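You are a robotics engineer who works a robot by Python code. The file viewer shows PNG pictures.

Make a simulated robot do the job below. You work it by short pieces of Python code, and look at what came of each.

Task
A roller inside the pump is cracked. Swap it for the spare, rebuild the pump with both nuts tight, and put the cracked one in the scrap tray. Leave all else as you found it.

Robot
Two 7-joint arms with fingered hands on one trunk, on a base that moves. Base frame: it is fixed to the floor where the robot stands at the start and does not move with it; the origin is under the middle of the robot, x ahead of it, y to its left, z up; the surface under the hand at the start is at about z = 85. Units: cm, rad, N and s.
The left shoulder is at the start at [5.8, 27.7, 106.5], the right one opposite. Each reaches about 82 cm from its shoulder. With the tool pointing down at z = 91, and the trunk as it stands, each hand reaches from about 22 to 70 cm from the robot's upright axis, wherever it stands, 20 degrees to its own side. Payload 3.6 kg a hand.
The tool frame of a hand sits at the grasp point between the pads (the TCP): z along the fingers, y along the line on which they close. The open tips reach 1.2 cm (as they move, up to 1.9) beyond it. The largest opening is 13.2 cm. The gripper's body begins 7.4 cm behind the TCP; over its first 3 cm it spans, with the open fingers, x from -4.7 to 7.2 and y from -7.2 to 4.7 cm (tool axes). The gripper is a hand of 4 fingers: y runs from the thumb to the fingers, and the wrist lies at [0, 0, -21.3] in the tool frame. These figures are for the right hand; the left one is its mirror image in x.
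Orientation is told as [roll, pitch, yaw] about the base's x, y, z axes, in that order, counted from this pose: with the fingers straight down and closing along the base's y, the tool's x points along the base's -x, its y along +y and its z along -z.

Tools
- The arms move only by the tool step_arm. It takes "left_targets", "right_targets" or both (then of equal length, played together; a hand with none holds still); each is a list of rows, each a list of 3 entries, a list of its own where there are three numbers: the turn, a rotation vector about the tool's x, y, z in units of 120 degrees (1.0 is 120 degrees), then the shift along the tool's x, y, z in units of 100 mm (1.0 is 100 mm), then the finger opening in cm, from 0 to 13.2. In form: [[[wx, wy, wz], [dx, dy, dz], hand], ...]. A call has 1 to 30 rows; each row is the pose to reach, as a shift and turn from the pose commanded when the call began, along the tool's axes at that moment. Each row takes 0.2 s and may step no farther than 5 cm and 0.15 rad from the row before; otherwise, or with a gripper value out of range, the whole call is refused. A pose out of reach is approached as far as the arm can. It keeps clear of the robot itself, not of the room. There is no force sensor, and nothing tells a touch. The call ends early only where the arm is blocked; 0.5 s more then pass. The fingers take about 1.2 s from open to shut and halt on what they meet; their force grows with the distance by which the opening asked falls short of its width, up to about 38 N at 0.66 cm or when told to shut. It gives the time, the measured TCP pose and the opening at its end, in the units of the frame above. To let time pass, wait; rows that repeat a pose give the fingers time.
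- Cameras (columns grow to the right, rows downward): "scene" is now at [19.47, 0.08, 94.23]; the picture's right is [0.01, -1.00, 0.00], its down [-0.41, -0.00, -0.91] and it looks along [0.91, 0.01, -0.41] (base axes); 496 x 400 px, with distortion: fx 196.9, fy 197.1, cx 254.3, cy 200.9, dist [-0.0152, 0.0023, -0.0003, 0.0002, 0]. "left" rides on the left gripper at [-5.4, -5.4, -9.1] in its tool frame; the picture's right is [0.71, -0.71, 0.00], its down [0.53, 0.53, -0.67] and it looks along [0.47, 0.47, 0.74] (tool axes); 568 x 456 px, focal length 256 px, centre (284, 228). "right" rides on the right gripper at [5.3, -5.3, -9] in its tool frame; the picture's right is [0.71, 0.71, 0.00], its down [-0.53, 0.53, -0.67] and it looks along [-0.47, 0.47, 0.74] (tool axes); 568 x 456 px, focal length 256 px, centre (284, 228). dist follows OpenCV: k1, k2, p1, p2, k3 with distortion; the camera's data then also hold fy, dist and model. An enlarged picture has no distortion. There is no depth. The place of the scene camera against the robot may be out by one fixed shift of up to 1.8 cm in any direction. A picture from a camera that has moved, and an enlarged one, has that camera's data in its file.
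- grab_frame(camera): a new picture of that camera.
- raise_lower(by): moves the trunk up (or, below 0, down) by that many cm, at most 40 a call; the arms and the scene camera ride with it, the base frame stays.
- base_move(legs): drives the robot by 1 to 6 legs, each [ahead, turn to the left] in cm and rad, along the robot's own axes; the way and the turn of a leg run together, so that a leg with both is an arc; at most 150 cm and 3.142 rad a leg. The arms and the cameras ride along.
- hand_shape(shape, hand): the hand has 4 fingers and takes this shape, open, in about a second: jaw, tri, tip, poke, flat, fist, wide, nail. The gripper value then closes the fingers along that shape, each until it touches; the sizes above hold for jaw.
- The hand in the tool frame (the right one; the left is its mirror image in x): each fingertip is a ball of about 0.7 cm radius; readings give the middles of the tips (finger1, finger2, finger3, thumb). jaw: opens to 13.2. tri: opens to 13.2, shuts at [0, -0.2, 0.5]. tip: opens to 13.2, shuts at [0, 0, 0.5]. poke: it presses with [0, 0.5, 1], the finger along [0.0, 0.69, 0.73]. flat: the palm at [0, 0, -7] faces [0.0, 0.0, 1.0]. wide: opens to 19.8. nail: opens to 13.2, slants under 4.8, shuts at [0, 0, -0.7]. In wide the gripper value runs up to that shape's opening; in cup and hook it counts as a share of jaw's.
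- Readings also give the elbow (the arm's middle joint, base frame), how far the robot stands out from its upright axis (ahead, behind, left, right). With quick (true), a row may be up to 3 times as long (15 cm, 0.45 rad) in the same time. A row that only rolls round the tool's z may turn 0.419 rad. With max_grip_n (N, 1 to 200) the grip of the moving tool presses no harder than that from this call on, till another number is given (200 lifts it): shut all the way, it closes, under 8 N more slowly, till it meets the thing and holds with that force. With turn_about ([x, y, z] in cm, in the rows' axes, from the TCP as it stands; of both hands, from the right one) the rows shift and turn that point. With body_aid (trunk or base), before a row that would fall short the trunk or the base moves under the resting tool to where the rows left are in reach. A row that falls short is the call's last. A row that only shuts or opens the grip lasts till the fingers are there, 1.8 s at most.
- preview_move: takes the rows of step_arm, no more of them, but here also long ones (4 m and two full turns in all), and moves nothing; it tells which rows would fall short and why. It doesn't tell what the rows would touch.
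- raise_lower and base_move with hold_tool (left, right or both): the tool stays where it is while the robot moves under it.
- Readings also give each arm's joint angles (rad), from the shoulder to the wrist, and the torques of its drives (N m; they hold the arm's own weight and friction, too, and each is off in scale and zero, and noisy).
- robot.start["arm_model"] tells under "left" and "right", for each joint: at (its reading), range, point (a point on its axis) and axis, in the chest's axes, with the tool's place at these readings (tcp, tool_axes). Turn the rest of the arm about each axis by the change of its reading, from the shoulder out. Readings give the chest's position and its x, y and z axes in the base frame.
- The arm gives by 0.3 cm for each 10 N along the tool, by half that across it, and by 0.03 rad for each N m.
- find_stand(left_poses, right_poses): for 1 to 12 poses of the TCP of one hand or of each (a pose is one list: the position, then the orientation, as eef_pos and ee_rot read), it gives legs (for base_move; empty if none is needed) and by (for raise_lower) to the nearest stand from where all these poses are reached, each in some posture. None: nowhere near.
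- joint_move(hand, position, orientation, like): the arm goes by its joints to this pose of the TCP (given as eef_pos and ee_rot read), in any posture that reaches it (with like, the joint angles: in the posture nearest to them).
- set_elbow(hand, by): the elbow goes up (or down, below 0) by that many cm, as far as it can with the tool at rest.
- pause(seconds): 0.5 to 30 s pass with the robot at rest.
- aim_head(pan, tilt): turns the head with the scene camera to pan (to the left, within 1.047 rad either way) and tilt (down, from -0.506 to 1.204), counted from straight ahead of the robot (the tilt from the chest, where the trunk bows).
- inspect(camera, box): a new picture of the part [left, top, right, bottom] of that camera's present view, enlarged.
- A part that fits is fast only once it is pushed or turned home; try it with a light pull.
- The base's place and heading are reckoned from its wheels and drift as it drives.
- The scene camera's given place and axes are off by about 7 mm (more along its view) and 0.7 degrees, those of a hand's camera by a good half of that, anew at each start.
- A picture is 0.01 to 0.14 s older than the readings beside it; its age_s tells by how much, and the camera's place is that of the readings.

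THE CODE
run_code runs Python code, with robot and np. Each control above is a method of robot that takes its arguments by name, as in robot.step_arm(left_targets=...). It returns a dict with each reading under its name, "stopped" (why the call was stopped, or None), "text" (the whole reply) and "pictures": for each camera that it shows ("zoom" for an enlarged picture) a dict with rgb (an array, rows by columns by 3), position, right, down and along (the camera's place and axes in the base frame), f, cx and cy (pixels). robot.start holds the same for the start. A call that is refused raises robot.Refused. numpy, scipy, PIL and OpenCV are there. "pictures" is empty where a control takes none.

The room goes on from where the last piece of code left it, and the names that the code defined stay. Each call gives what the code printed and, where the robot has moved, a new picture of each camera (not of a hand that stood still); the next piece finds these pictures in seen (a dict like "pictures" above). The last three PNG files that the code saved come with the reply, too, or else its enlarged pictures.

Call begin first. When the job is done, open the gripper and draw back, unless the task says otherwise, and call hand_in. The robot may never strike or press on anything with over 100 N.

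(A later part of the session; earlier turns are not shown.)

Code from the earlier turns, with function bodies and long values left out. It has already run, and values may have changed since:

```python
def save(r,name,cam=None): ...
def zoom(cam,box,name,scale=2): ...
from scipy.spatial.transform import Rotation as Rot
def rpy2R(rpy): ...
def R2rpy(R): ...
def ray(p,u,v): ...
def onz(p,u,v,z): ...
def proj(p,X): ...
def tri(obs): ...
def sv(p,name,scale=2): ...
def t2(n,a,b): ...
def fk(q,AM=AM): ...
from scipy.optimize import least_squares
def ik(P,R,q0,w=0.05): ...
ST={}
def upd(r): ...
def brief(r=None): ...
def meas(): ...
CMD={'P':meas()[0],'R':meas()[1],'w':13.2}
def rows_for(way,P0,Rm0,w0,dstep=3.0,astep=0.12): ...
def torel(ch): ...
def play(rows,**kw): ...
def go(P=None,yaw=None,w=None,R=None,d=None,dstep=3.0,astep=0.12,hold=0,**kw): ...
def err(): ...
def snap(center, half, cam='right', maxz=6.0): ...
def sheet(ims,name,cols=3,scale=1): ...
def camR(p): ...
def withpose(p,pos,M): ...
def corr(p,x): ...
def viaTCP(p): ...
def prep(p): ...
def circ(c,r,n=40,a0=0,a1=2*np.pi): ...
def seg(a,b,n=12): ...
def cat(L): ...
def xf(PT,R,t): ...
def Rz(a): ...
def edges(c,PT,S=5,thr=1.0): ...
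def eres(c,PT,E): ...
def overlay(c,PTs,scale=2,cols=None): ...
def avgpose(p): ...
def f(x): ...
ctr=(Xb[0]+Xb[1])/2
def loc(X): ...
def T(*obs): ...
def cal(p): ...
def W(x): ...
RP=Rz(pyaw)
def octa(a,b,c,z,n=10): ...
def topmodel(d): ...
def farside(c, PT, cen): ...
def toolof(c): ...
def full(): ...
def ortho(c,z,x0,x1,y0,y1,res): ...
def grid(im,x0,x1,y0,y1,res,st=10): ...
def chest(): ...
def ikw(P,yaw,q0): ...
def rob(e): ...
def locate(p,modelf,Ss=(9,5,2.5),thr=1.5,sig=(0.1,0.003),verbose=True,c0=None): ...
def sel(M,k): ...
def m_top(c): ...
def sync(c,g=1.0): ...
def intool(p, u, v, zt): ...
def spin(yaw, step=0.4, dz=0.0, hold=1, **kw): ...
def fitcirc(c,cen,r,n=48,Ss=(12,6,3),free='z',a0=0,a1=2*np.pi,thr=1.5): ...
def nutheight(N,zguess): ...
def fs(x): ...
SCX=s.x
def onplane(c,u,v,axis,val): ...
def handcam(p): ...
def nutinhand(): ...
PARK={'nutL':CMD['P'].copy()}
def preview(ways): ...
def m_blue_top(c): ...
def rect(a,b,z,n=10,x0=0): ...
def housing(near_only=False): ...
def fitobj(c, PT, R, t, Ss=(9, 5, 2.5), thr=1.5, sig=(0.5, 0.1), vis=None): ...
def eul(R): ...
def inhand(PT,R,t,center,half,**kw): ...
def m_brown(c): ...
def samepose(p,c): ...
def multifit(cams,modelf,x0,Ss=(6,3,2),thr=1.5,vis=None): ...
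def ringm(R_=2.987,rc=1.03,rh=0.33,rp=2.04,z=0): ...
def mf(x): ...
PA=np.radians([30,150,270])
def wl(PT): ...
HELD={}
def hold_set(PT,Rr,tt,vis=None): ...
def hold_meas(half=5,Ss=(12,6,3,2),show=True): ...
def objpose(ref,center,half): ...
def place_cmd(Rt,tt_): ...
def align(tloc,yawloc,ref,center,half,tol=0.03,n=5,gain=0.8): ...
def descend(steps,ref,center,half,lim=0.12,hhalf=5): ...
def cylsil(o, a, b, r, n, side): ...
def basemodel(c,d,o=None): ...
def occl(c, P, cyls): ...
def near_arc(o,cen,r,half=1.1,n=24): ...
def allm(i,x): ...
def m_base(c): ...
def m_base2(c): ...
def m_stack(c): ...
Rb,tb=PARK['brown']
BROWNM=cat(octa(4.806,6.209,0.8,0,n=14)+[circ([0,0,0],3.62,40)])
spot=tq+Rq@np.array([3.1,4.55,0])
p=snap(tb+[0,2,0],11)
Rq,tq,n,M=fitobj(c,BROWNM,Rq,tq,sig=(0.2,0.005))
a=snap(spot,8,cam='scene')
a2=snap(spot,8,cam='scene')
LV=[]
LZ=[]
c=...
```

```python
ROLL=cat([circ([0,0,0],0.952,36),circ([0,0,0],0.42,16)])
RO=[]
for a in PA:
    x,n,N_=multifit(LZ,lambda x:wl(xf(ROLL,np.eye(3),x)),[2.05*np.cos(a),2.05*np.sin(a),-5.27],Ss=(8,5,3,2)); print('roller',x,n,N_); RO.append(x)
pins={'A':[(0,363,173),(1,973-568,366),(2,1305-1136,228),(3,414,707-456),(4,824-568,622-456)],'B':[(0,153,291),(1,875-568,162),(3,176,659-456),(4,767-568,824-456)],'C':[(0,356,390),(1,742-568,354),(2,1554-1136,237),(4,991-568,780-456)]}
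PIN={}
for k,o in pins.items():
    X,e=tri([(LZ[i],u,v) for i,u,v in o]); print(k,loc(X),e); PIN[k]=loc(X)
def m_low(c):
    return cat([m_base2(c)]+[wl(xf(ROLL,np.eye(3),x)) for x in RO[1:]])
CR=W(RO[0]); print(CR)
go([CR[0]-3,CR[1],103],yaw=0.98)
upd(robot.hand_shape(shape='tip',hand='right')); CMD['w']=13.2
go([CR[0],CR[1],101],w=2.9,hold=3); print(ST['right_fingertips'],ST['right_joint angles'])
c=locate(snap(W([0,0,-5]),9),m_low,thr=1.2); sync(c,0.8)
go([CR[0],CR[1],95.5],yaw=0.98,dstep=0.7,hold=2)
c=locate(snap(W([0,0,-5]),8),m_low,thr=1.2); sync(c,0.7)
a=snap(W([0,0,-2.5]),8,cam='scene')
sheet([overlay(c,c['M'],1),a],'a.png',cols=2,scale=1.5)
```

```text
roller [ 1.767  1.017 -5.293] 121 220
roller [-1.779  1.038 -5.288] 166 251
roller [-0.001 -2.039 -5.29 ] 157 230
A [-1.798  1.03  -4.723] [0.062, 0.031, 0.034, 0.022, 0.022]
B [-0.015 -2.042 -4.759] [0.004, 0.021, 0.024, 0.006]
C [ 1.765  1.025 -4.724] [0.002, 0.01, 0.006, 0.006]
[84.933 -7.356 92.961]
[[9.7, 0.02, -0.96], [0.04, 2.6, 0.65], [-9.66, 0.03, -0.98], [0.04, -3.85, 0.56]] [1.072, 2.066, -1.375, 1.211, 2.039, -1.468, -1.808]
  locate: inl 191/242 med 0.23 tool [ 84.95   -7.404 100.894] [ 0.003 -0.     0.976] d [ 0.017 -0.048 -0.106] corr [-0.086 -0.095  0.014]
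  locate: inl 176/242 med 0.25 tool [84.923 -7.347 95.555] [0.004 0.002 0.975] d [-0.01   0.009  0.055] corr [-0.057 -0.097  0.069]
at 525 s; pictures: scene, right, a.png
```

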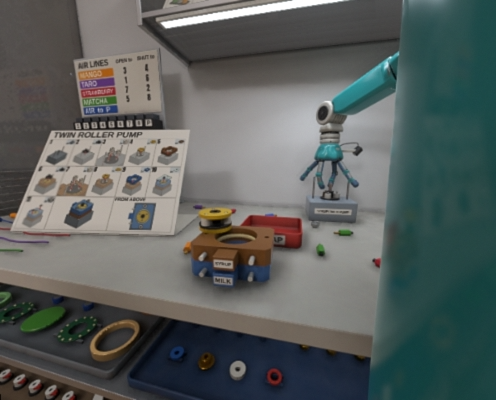

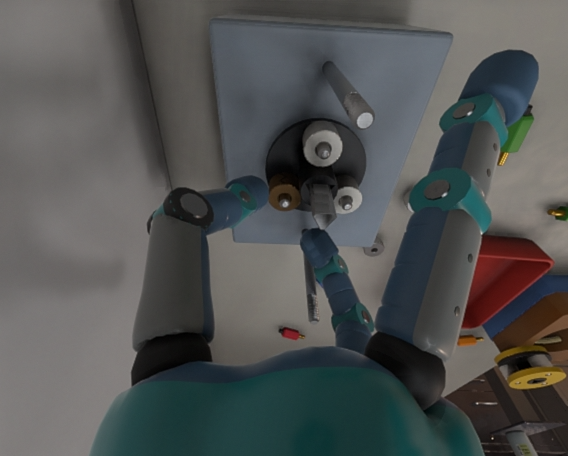

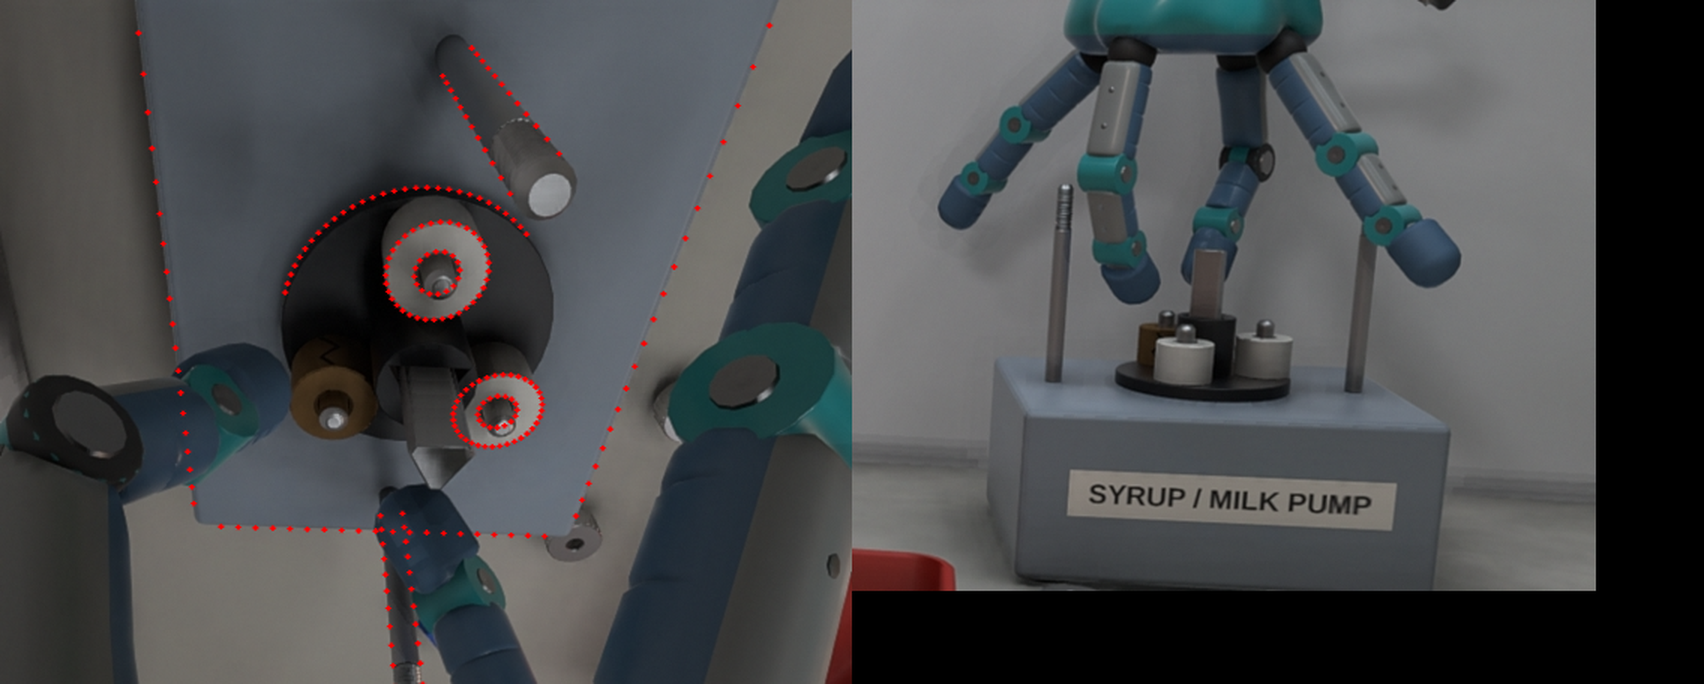

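```python
ZR=ctr[2]-5.8+0.52
go([CR[0],CR[1],ZR+0.5],yaw=0.98,dstep=0.4,hold=1)
c=locate(snap(W([0,0,-5]),8),m_low,thr=1.2); sync(c,0.7)
go([CR[0],CR[1],ZR],yaw=0.98,dstep=0.2,hold=2)
c=locate(snap(W([0,0,-5]),8),m_low,thr=1.2); print(loc(c['TP']),ST['right_fingertips'])
Rr,tt,n,im0=inhand(ROLL,np.eye(3),CR,CR,2.5,sig=(0.5,[.1,.1,1e-4])); print(tt-CMD['P'],n); 
go(w=0.0,max_grip_n=4,hold=1); print(ST['right_width'],ST['right_fingertips'])
def rollmeas(t0,R0_=np.eye(3),Ss=(14,8,4,2.5)):
    Rr,tt,n,im=inhand(ROLL,R0_,t0,t0,2.5,sig=(0.5,[.2,.2,1e-4]),Ss=Ss); print('  roller rel',tt-CMD['P'],'tilt',Rot.from_matrix(Rr).as_rotvec()[:2],n,'w',ST['right_width']); return Rr,tt,im
Rr,tt,im1=rollmeas(tt)
go(d=[0,0,0.6],dstep=0.15,hold=1); Rr,tt,im2=rollmeas(tt+[0,0,0.6],Rr)
a=snap(W([0,0,-4]),4,cam='scene')
sheet([im0,im1,im2,a],'a.png',cols=2,scale=1.3)
```

```text
locate: inl 179/241 med 0.24 tool [84.93  -7.262 93.367] [-0.002 -0.005  0.984] d [-0.003  0.094 -0.107] corr [ 0.021 -0.091 -0.012]
  locate: inl 174/241 med 0.26 tool [85.01  -7.441 93.045] [0.002 0.003 0.983] d [ 0.077 -0.085  0.07 ] corr [-0.082 -0.069 -0.033]
[ 1.831  0.922 -5.21 ] [[9.29, -0.01, -0.64], [0.0, 2.15, 0.49], [-9.65, 0.02, -1.01], [0.02, -2.13, 0.49]]
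[-0.08   0.111 -0.122] 36
1.15 [[8.81, 0.0, -0.31], [0.0, 1.43, 0.66], [-8.92, 0.07, -0.3], [-0.01, -1.43, 0.57]]
  roller rel [-0.01   0.037 -0.142] tilt [ 0.007 -0.   ] 33 w 1.15
  roller rel [-0.002  0.018 -0.135] tilt [ 0.01 -0.  ] 33 w 1.15
at 530 s; pictures: scene, right, a.png
```

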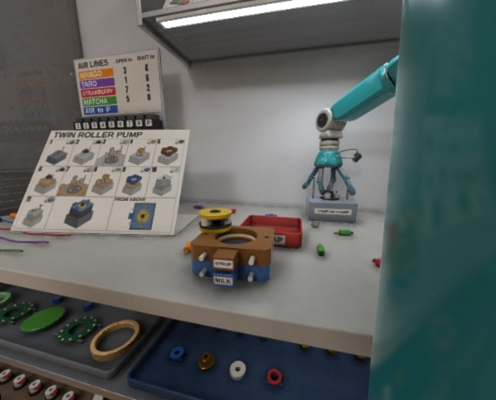

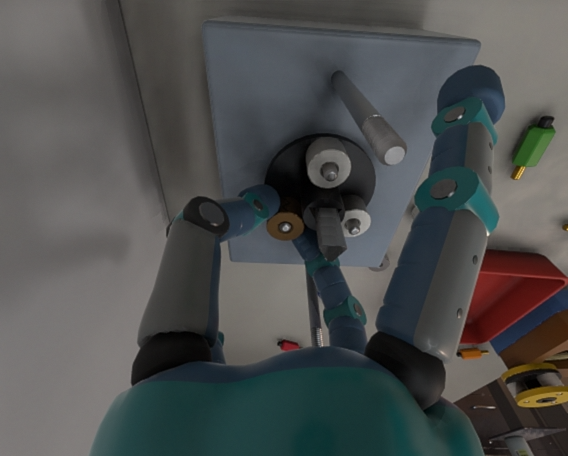

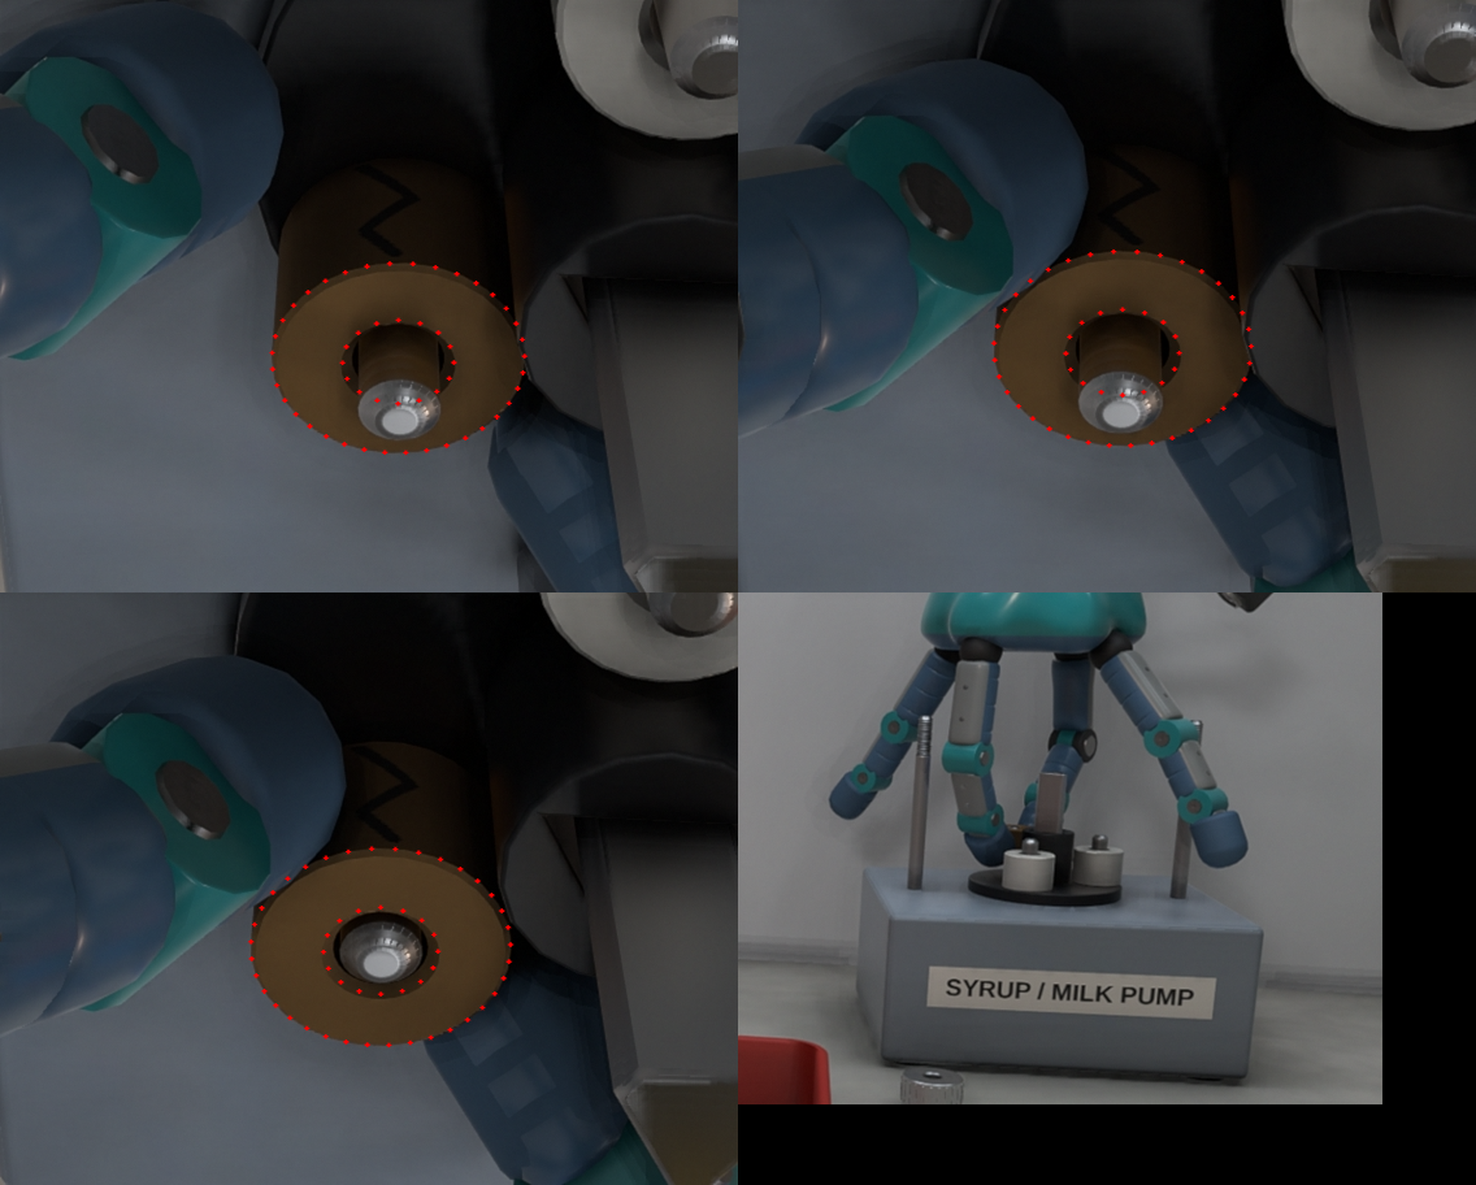

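```python
go(d=[0,0,0.8],dstep=0.15,hold=1); Rr,tt,im1=rollmeas(tt+[0,0,0.8],Rr)
go(d=[0,0,1.2],dstep=0.2,hold=1); Rr,tt,im1=rollmeas(tt+[0,0,1.2],Rr)
go([CR[0],CR[1],101.5],dstep=0.8,hold=1); Rr,tt,im2=rollmeas(CMD['P']+[0,0,-0.13],Rr)
PINV=locate(snap(W([0,0,-5]),8),m_low,thr=1.2)
go([72,0,101.5],dstep=1.5); go([61,5,96],yaw=1.66,dstep=1.5,hold=2); print(ST['right_joint angles'],ST['right_elbow'])
T1=cal(full()); sv(T1,'b.png',2)
a=snap([61,5,89],12,cam='scene')
sheet([im2,overlay(PINV,PINV['M'],1),a],'a.png',cols=3)
```

```text
roller rel [-0.004  0.02  -0.136] tilt [0.01  0.001] 31 w 1.15
  roller rel [-0.003  0.023 -0.141] tilt [0.01 0.  ] 31 w 1.15
  roller rel [-0.002  0.019 -0.134] tilt [0.009 0.002] 32 w 1.15
  locate: inl 136/242 med 0.42 tool [ 84.953  -7.357 101.534] [0.004 0.001 0.982] d [ 0.02  -0.001  0.034] corr [-0.019 -0.188  0.045]
[1.107, 2.009, -1.183, 2.107, 1.852, -1.326, -1.508] [62.23, -23.2, 123.8]
at 541 s; pictures: scene, right, b.png, a.png
```

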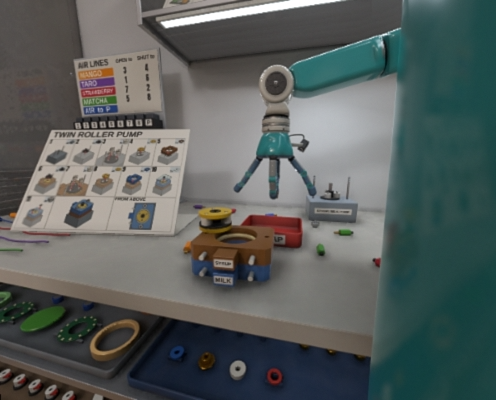

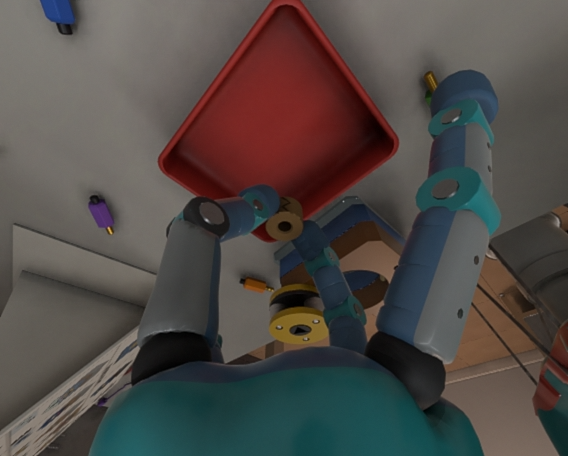

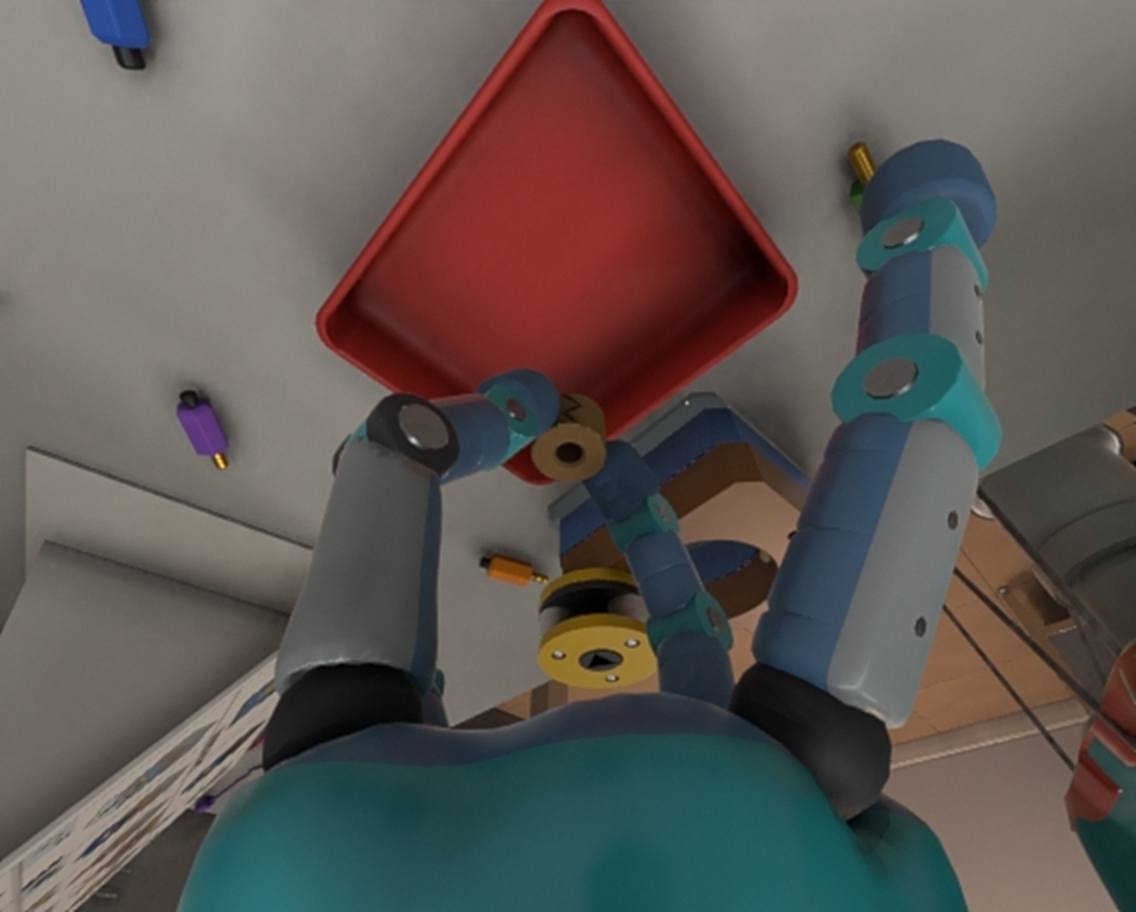

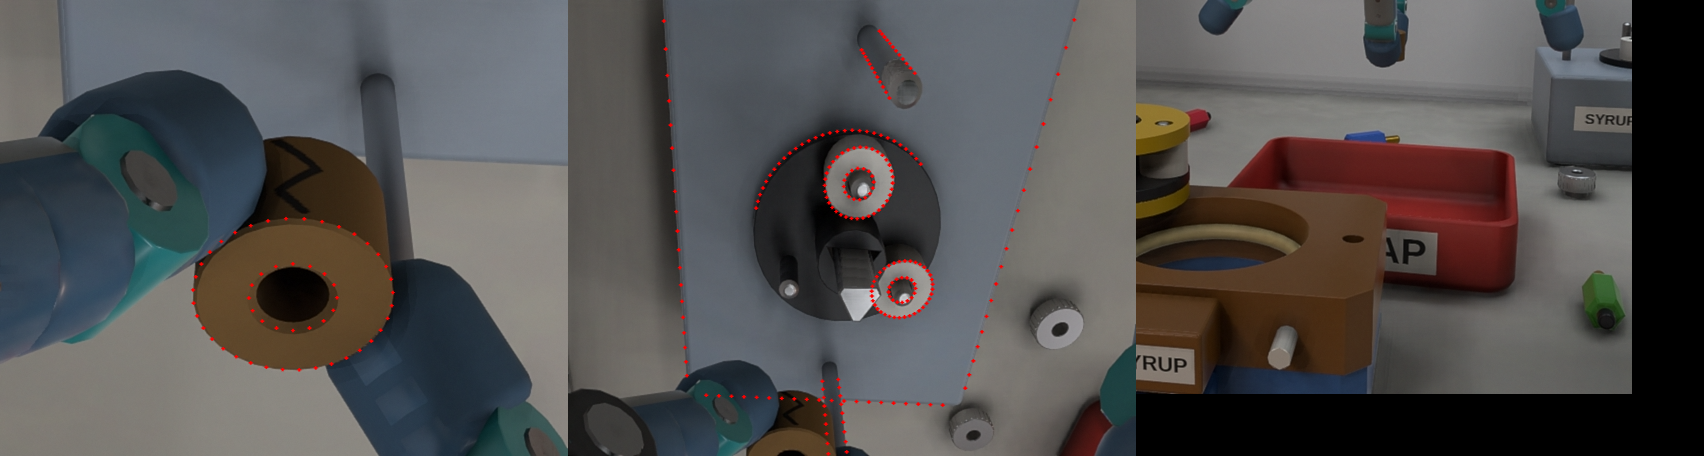

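```python
Sc=corr(a,SCX)
X,e=tri([(T1,797/2,287/2),(Sc,1516-1136,222)]);print('FR',X,e)
X,e=tri([(T1,318/2,325/2),(Sc,1271-1136,140)]);print('BL',X,e)
cs=np.array([onz(T1,u/2,v/2,88.6) for u,v in [(797,287),(318,325),(572,-8),(540,484)]]);print(cs,cs.mean(0))
TRAY=cs.mean(0)
go([TRAY[0],TRAY[1],89.0],dstep=1.0,hold=2)
a=snap([61,5,89],10,cam='scene'); sv(a,'a.png',2)
```

```text
FR [56.887 -1.881 88.4  ] [0.125, 0.125]
BL [66.749 12.726 88.097] [0.246, 0.246]
[[57.007 -1.74  88.6  ]
 [66.805 12.054 88.6  ]
 [67.731 -0.638 88.6  ]
 [55.686 11.344 88.6  ]] [61.807  5.255 88.6  ]
at 543 s; pictures: scene, right, a.png
```

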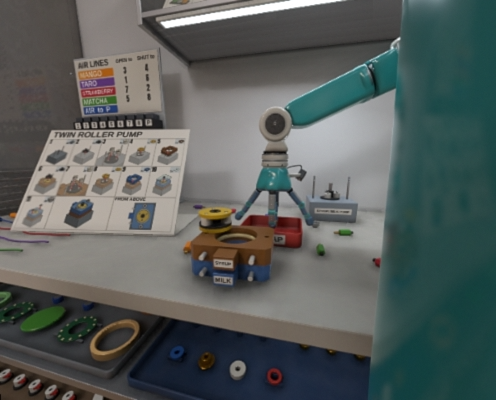

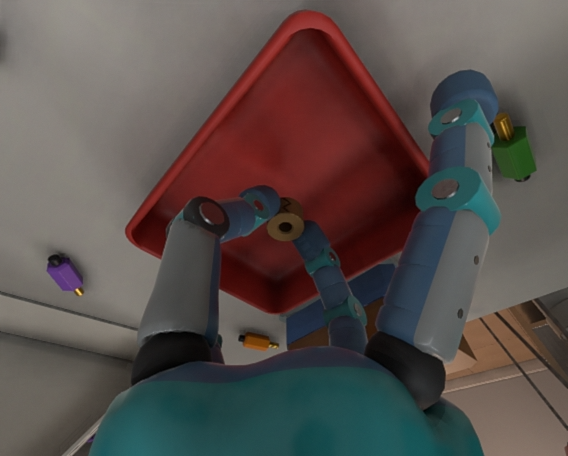

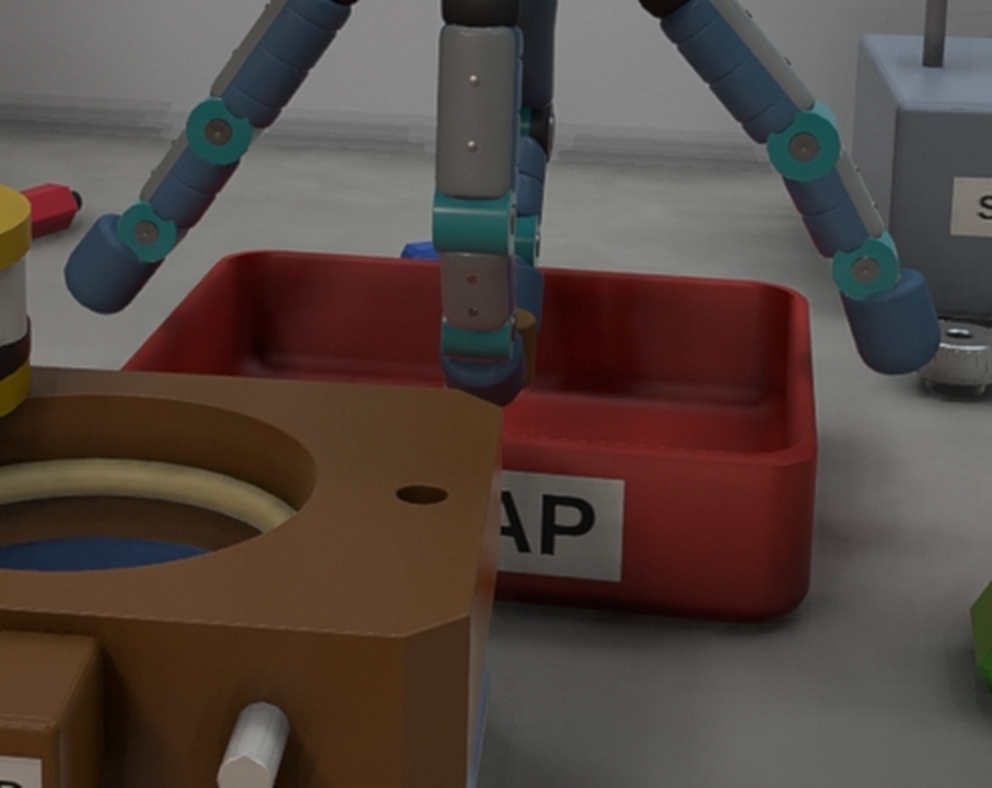

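```python
go(d=[0,0.4,-1.75],dstep=0.3,hold=2); a=snap([61,5,89],10,cam='scene')
go(w=3.0,hold=2); b=snap(CMD['P']+[0,0,-1],4)
go(d=[0,0,10],dstep=1.5,hold=1); b2=snap([TRAY[0],TRAY[1],86],8)
sheet([a,b,b2],'a.png',cols=3)
go([70,0,102],yaw=0.3,dstep=2.5)
upd(robot.hand_shape(shape='jaw',hand='right')); CMD['w']=13.2
go([78,-10,102],yaw=-0.7,w=3.0,hold=1)
print(ST['right_joint angles'])
preview([([80,-20,102],-0.7),([80.9,-32.6,96],-0.7),([80.9,-32.6,86.8],-0.7)])
```

```text
[1.018, 2.314, -1.351, 1.609, 2.091, -1.377, 0.007]
every row is in reach
right fingertips at the last pose, as now bent (base frame): [[79.5, -31.5, 86.6], [82.1, -31.3, 86.6], [82.4, -33.9, 86.6], [79.5, -34.4, 86.5]]
at 554 s; pictures: scene, right, a.png
```

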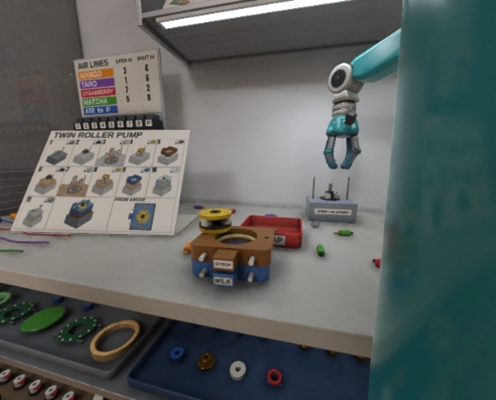

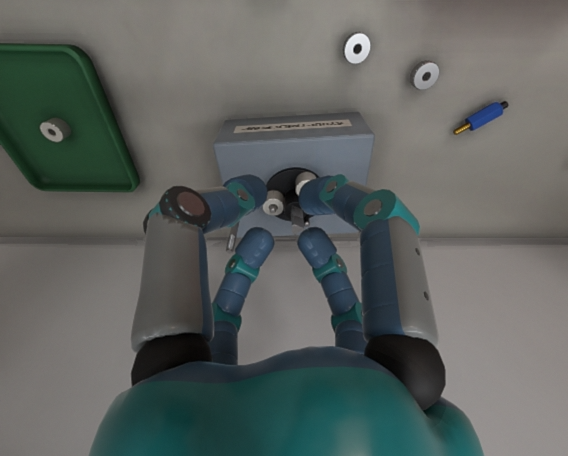

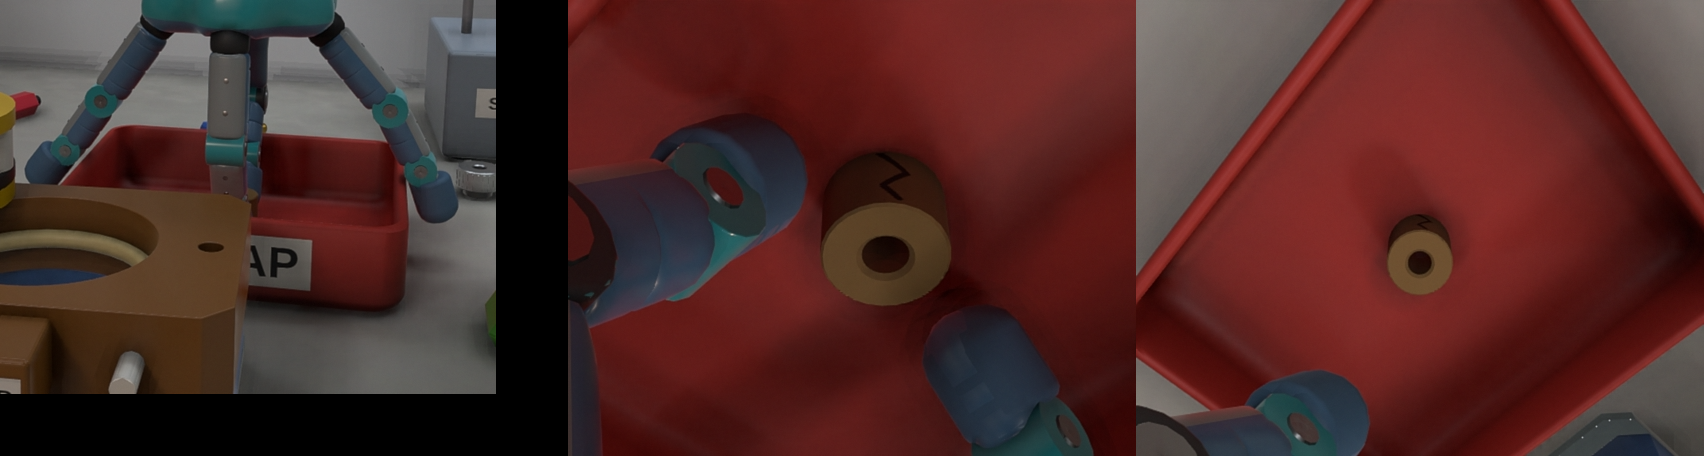

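```python
go([80.5,-15,101.5],yaw=-0.7,w=8,dstep=2); print(ST['right_joint angles'],ST['right_elbow'])
go([81,-24,100],dstep=1.5); print(ST['right_joint angles'],ST['right_elbow'])
go([81,-32.6,94],dstep=1.5,hold=2); print(ST['right_joint angles'],ST['right_elbow'],err())
SP=np.array([80.9,-32.6,86.8])
v1=cal(snap(SP,3)); prep(v1)
Rr,tt,n,M=fitobj(v1,ROLL,np.eye(3),SP,sig=(0.5,1e-4),Ss=(25,12,6,3)); print(tt,n)
sheet([overlay(v1,M,1)],'a.png',cols=1,scale=1.5)
```

```text
[1.028, 2.354, -1.478, 1.51, 2.133, -1.347, -0.18] [57.28, -31.19, 127.63]
[1.073, 2.466, -1.691, 1.47, 2.18, -1.285, -0.412] [54.48, -34.03, 128.14]
[1.203, 2.499, -2.033, 1.381, 2.218, -1.143, -0.649] [53.92, -36.29, 125.92] (array([-0.08, -0.14,  0.18]), array([-0.003,  0.001, -0.001]))
[ 80.824 -32.695  86.58 ] 38
at 559 s; pictures: scene, right, a.png
```

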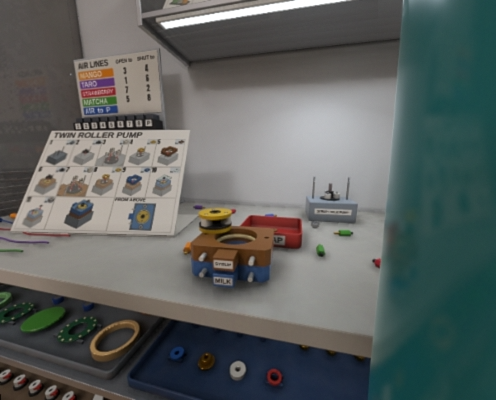

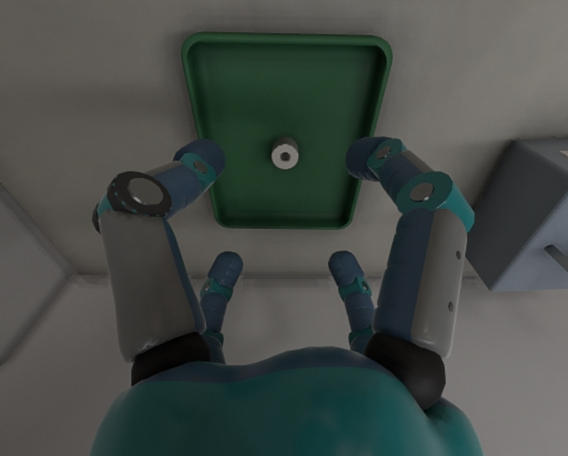

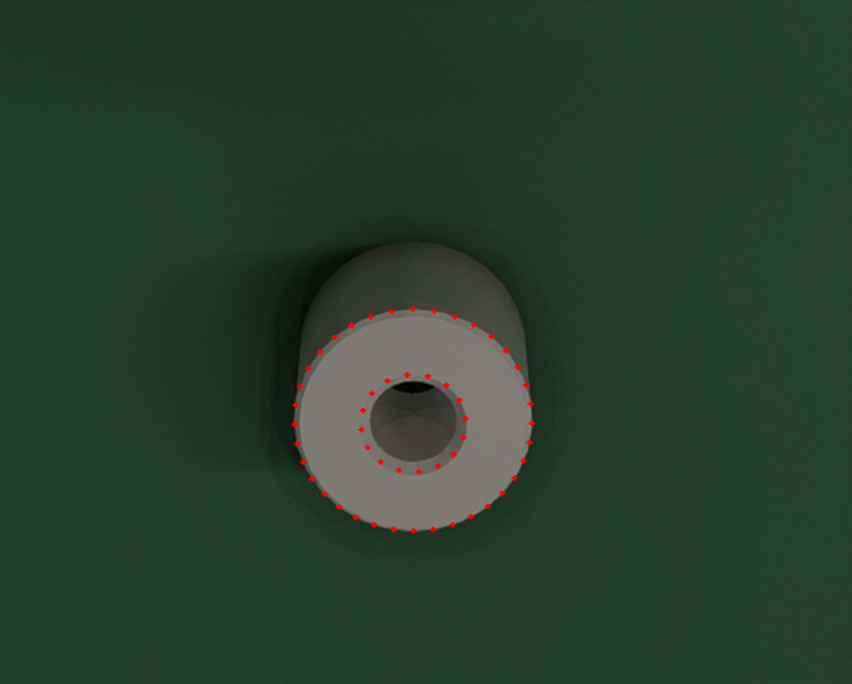

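```python
upd(robot.hand_shape(shape='tip',hand='right')); CMD['w']=13.2
go(w=3.0,hold=4)
c0=handcam(v1); prep(c0)
go([80.9,-32.6,89],dstep=1.0,hold=2); print(err(),ST['right_joint angles'])
v2=handcam(snap(SP,2.5)); prep(v2)
Rr,t2_,n,M=fitobj(v2,ROLL,np.eye(3),tt,sig=(0.5,1e-4),Ss=(25,12,6,3)); print(t2_,n)
Rr,t1_,n,_=fitobj(c0,ROLL,np.eye(3),tt,sig=(0.5,1e-4),Ss=(25,12,6,3)); print(t1_,n)
go([t2_[0],t2_[1],t2_[2]+0.9],dstep=0.5,hold=2)
v3=handcam(snap(SP,2.5)); prep(v3)
Rr,t3_,n,M3=fitobj(v3,ROLL,np.eye(3),t2_,sig=(0.5,1e-4),Ss=(25,12,6,3)); print(t3_,n,t3_-CMD['P'],err())
sheet([overlay(v2,M,1),overlay(v3,M3,1)],'a.png',cols=2,scale=1.4)
```

```text
(array([-0.11, -0.13,  0.27]), array([-0.003,  0.001, -0.001])) [1.29, 2.443, -2.208, 1.382, 2.225, -1.016, -0.653]
[ 80.829 -32.635  86.443] 35
[ 80.861 -32.586  86.419] 38
[ 80.79  -32.645  86.468] 36 [-0.039 -0.01  -0.875] (array([ 0.081, -0.155,  0.277]), array([-0.003,  0.001, -0.001]))
at 566 s; pictures: scene, right, a.png
```

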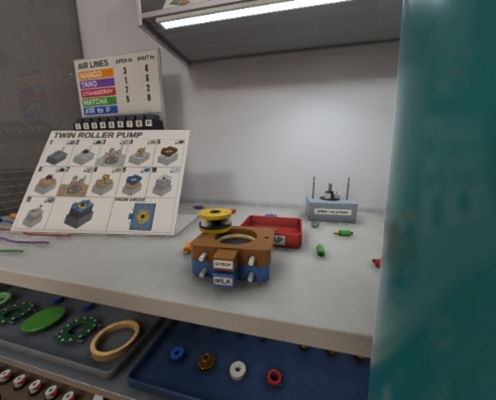

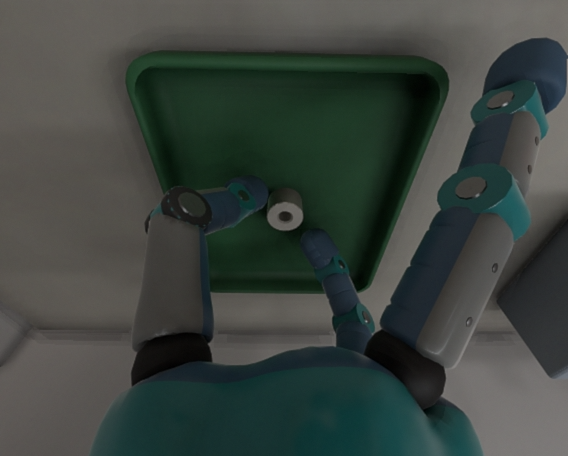

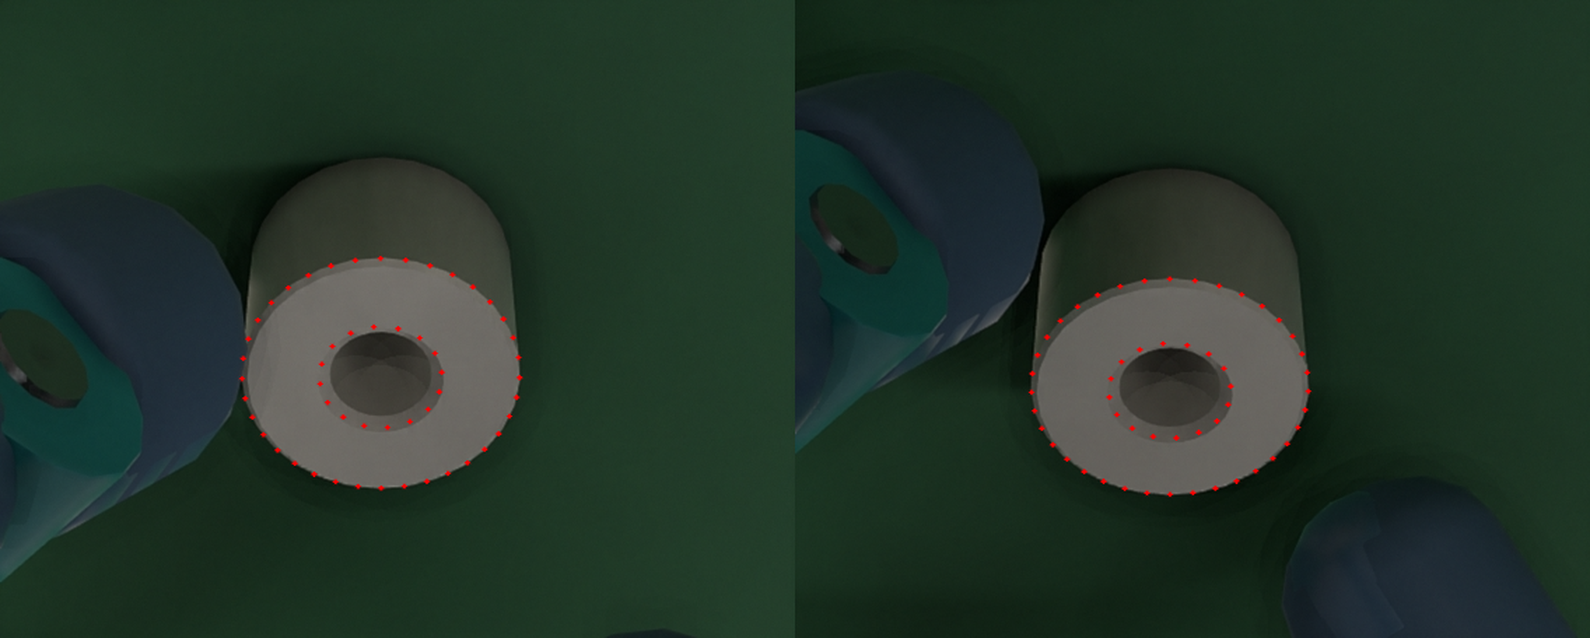

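```python
go([t3_[0],t3_[1],t3_[2]+0.08],dstep=0.2,hold=2)
Rr,tt,im0=rollmeas(t3_)
go([tt[0],tt[1],tt[2]+0.08],hold=2); Rr,tt,im0=rollmeas(tt)
go(w=0.0,max_grip_n=4,hold=1); print(ST['right_fingertips']); Rr,tt,im1=rollmeas(tt)
go(d=[0,0,0.6],dstep=0.2,hold=1); Rr,tt,im2=rollmeas(tt+[0,0,0.6],Rr)
go(d=[0,0,3],dstep=0.6,hold=1); Rr,tt,im3=rollmeas(tt+[0,0,3],Rr)
sheet([im0,im1,im2,im3],'a.png',cols=2)
```

```text
roller rel [0.013 0.014 0.01 ] tilt [ 0.005 -0.   ] 37 w 3.05
  roller rel [ 0.082  0.011 -0.044] tilt [0.008 0.   ] 38 w 3.05
[[9.08, -0.07, -0.52], [0.01, 1.35, 0.48], [-9.1, 0.0, -0.45], [0.04, -1.43, 0.46]]
  roller rel [ 0.297 -0.024 -0.197] tilt [-0.026  0.002] 30 w 1.51
  roller rel [ 0.284 -0.035 -0.194] tilt [-0.045  0.024] 30 w 1.49
  roller rel [ 0.26  -0.041 -0.159] tilt [-0.041  0.033] 29 w 1.46
at 572 s; pictures: scene, right, a.png
```

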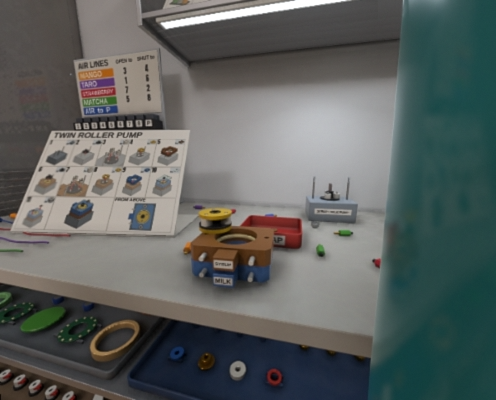

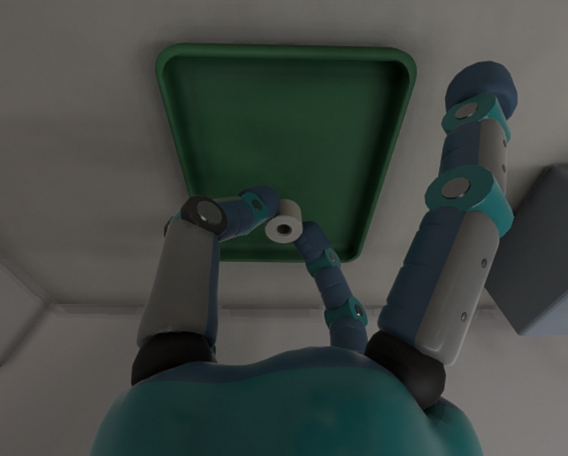

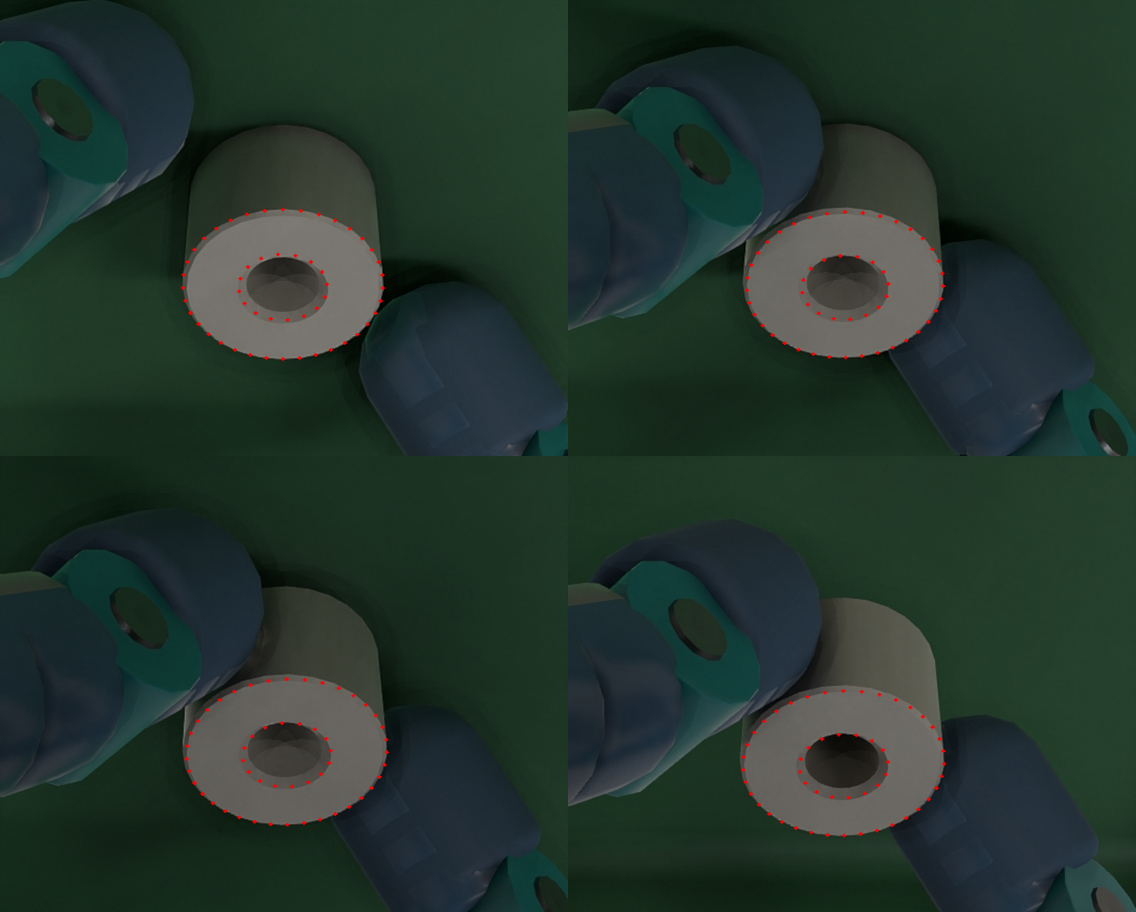

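```python
def rollmodel(o,d=(0.952,0.91,0.042,0.42,0.365,0.055,1.36),fine=True):
    R_,r1,h1,rh,rh2,h2,H=d; a=np.arctan2(o[1],o[0]); sd=np.cross(o,[0,0,1])
    L=[circ([0,0,0],r1,24,a+np.pi-1.1,a+np.pi+1.1),circ([0,0,0],rh,8,a-1.0,a+1.0),circ([0,0,-h2],rh2,8,a+np.pi-1,a+np.pi+1),circ([0,0,-H],R_,20,a-1.2,a+1.2)]
    L+=[cylsil(o,[0,0,-0.15],[0,0,-1.25],R_,10,k*sd) for k in(-1,1)]
    if fine: L+=[circ([0,0,0],r1,16,a-1.2,a+1.2),circ([0,0,-h1],R_,16,a-1.2,a+1.2),circ([0,0,0],rh,8,a+np.pi-1,a+np.pi+1)]
    return cat(L)
d=np.array([0.952,0.91,0.042,0.42,0.365,0.055,1.36]); ts=[t2_+[0,0,0.04],t3_+[0,0,0.04]]
x=np.r_[ts[0],ts[1],d]; x0_=x.copy(); vs=[v2,v3]
for S_ in (4,2.5,2):
    Ms=lambda x:[xf(rollmodel(v['position']-ts[i],x[6:]),np.eye(3),x[3*i:3*i+3]) for i,v in enumerate(vs)]
    Es=[edges(v,M,S=S_,thr=0.8) for v,M in zip(vs,Ms(x))]
    s=least_squares(lambda x:np.concatenate([rob(eres(v,M,E)/0.5) for v,M,E in zip(vs,Ms(x),Es)]+[(x-x0_)/np.r_[[.1]*6,0.001,[.03]*6]]),x,x_scale=0.05); x=s.x
print(x,np.median(np.abs(s.fun))*.5); DR=x[6:].copy()
def fitroll(c,R_,t_,sig=(0.5,[.2,.2,1e-4]),S0=(14,8,4)):
    o=R_.T@(c['position']-t_)
    R_,t_,n,M=fitobj(c,rollmodel(o,DR,False),R_,t_,Ss=S0,thr=0.8,sig=sig)
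    o=R_.T@(c['position']-t_)
    return fitobj(c,rollmodel(o,DR,True),R_,t_,Ss=(3,2),thr=0.8,sig=sig)
def rollmeas(t0,R0_=np.eye(3)):
    p=snap(t0+[0,0,-0.4],2.2); prep(p); c=handcam(p)
    Rr,tt,n,M=fitroll(c,R0_,t0); print('  roller top',tt-CMD['P'],'axis',Rr[:,2],'bottom',tt-1.4*Rr[:,2]-CMD['P'],n,'w',ST['right_width']); return Rr,tt,overlay(c,M,1)
Rr,tt,im1=rollmeas(CMD['P']+[0.1,0,0])
rel=tt-CMD['P']
go([81,-32.6,94],dstep=1.2); go([81,-24,101],dstep=1.2); go([82,-15,101.5],dstep=1.2); go([CR[0]-1,CR[1],101.5],dstep=1.2,hold=2); print(ST['right_joint angles'],ST['right_elbow'],err())
Rr,tt,im2=rollmeas(CMD['P']+rel,Rr); a=snap(CMD['P'],3,cam='scene')
sheet([overlay(v3,Ms(x)[1],1),im1,im2,a],'a.png',cols=2,scale=1.3)
```

```text
[ 80.828 -32.635  86.496  80.794 -32.644  86.512   0.952   0.916   0.051   0.419   0.344   0.085   1.371] 0.16617914570543715
  roller top [ 0.14  -0.068 -0.013] axis [0.015 0.009 1.   ] bottom [ 0.119 -0.08  -1.412] 95 w 1.46
[1.014, 2.094, -1.314, 1.26, 2.051, -1.464, -0.101] [61.5, -25.34, 124.82] (array([0.007, 0.076, 0.01 ]), array([-0.004, -0.   , -0.001]))
  roller top [ 0.136 -0.176 -0.049] axis [-0.01  -0.019  1.   ] bottom [ 0.149 -0.149 -1.449] 95 w 1.37
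at 580 s; pictures: scene, right, a.png
```

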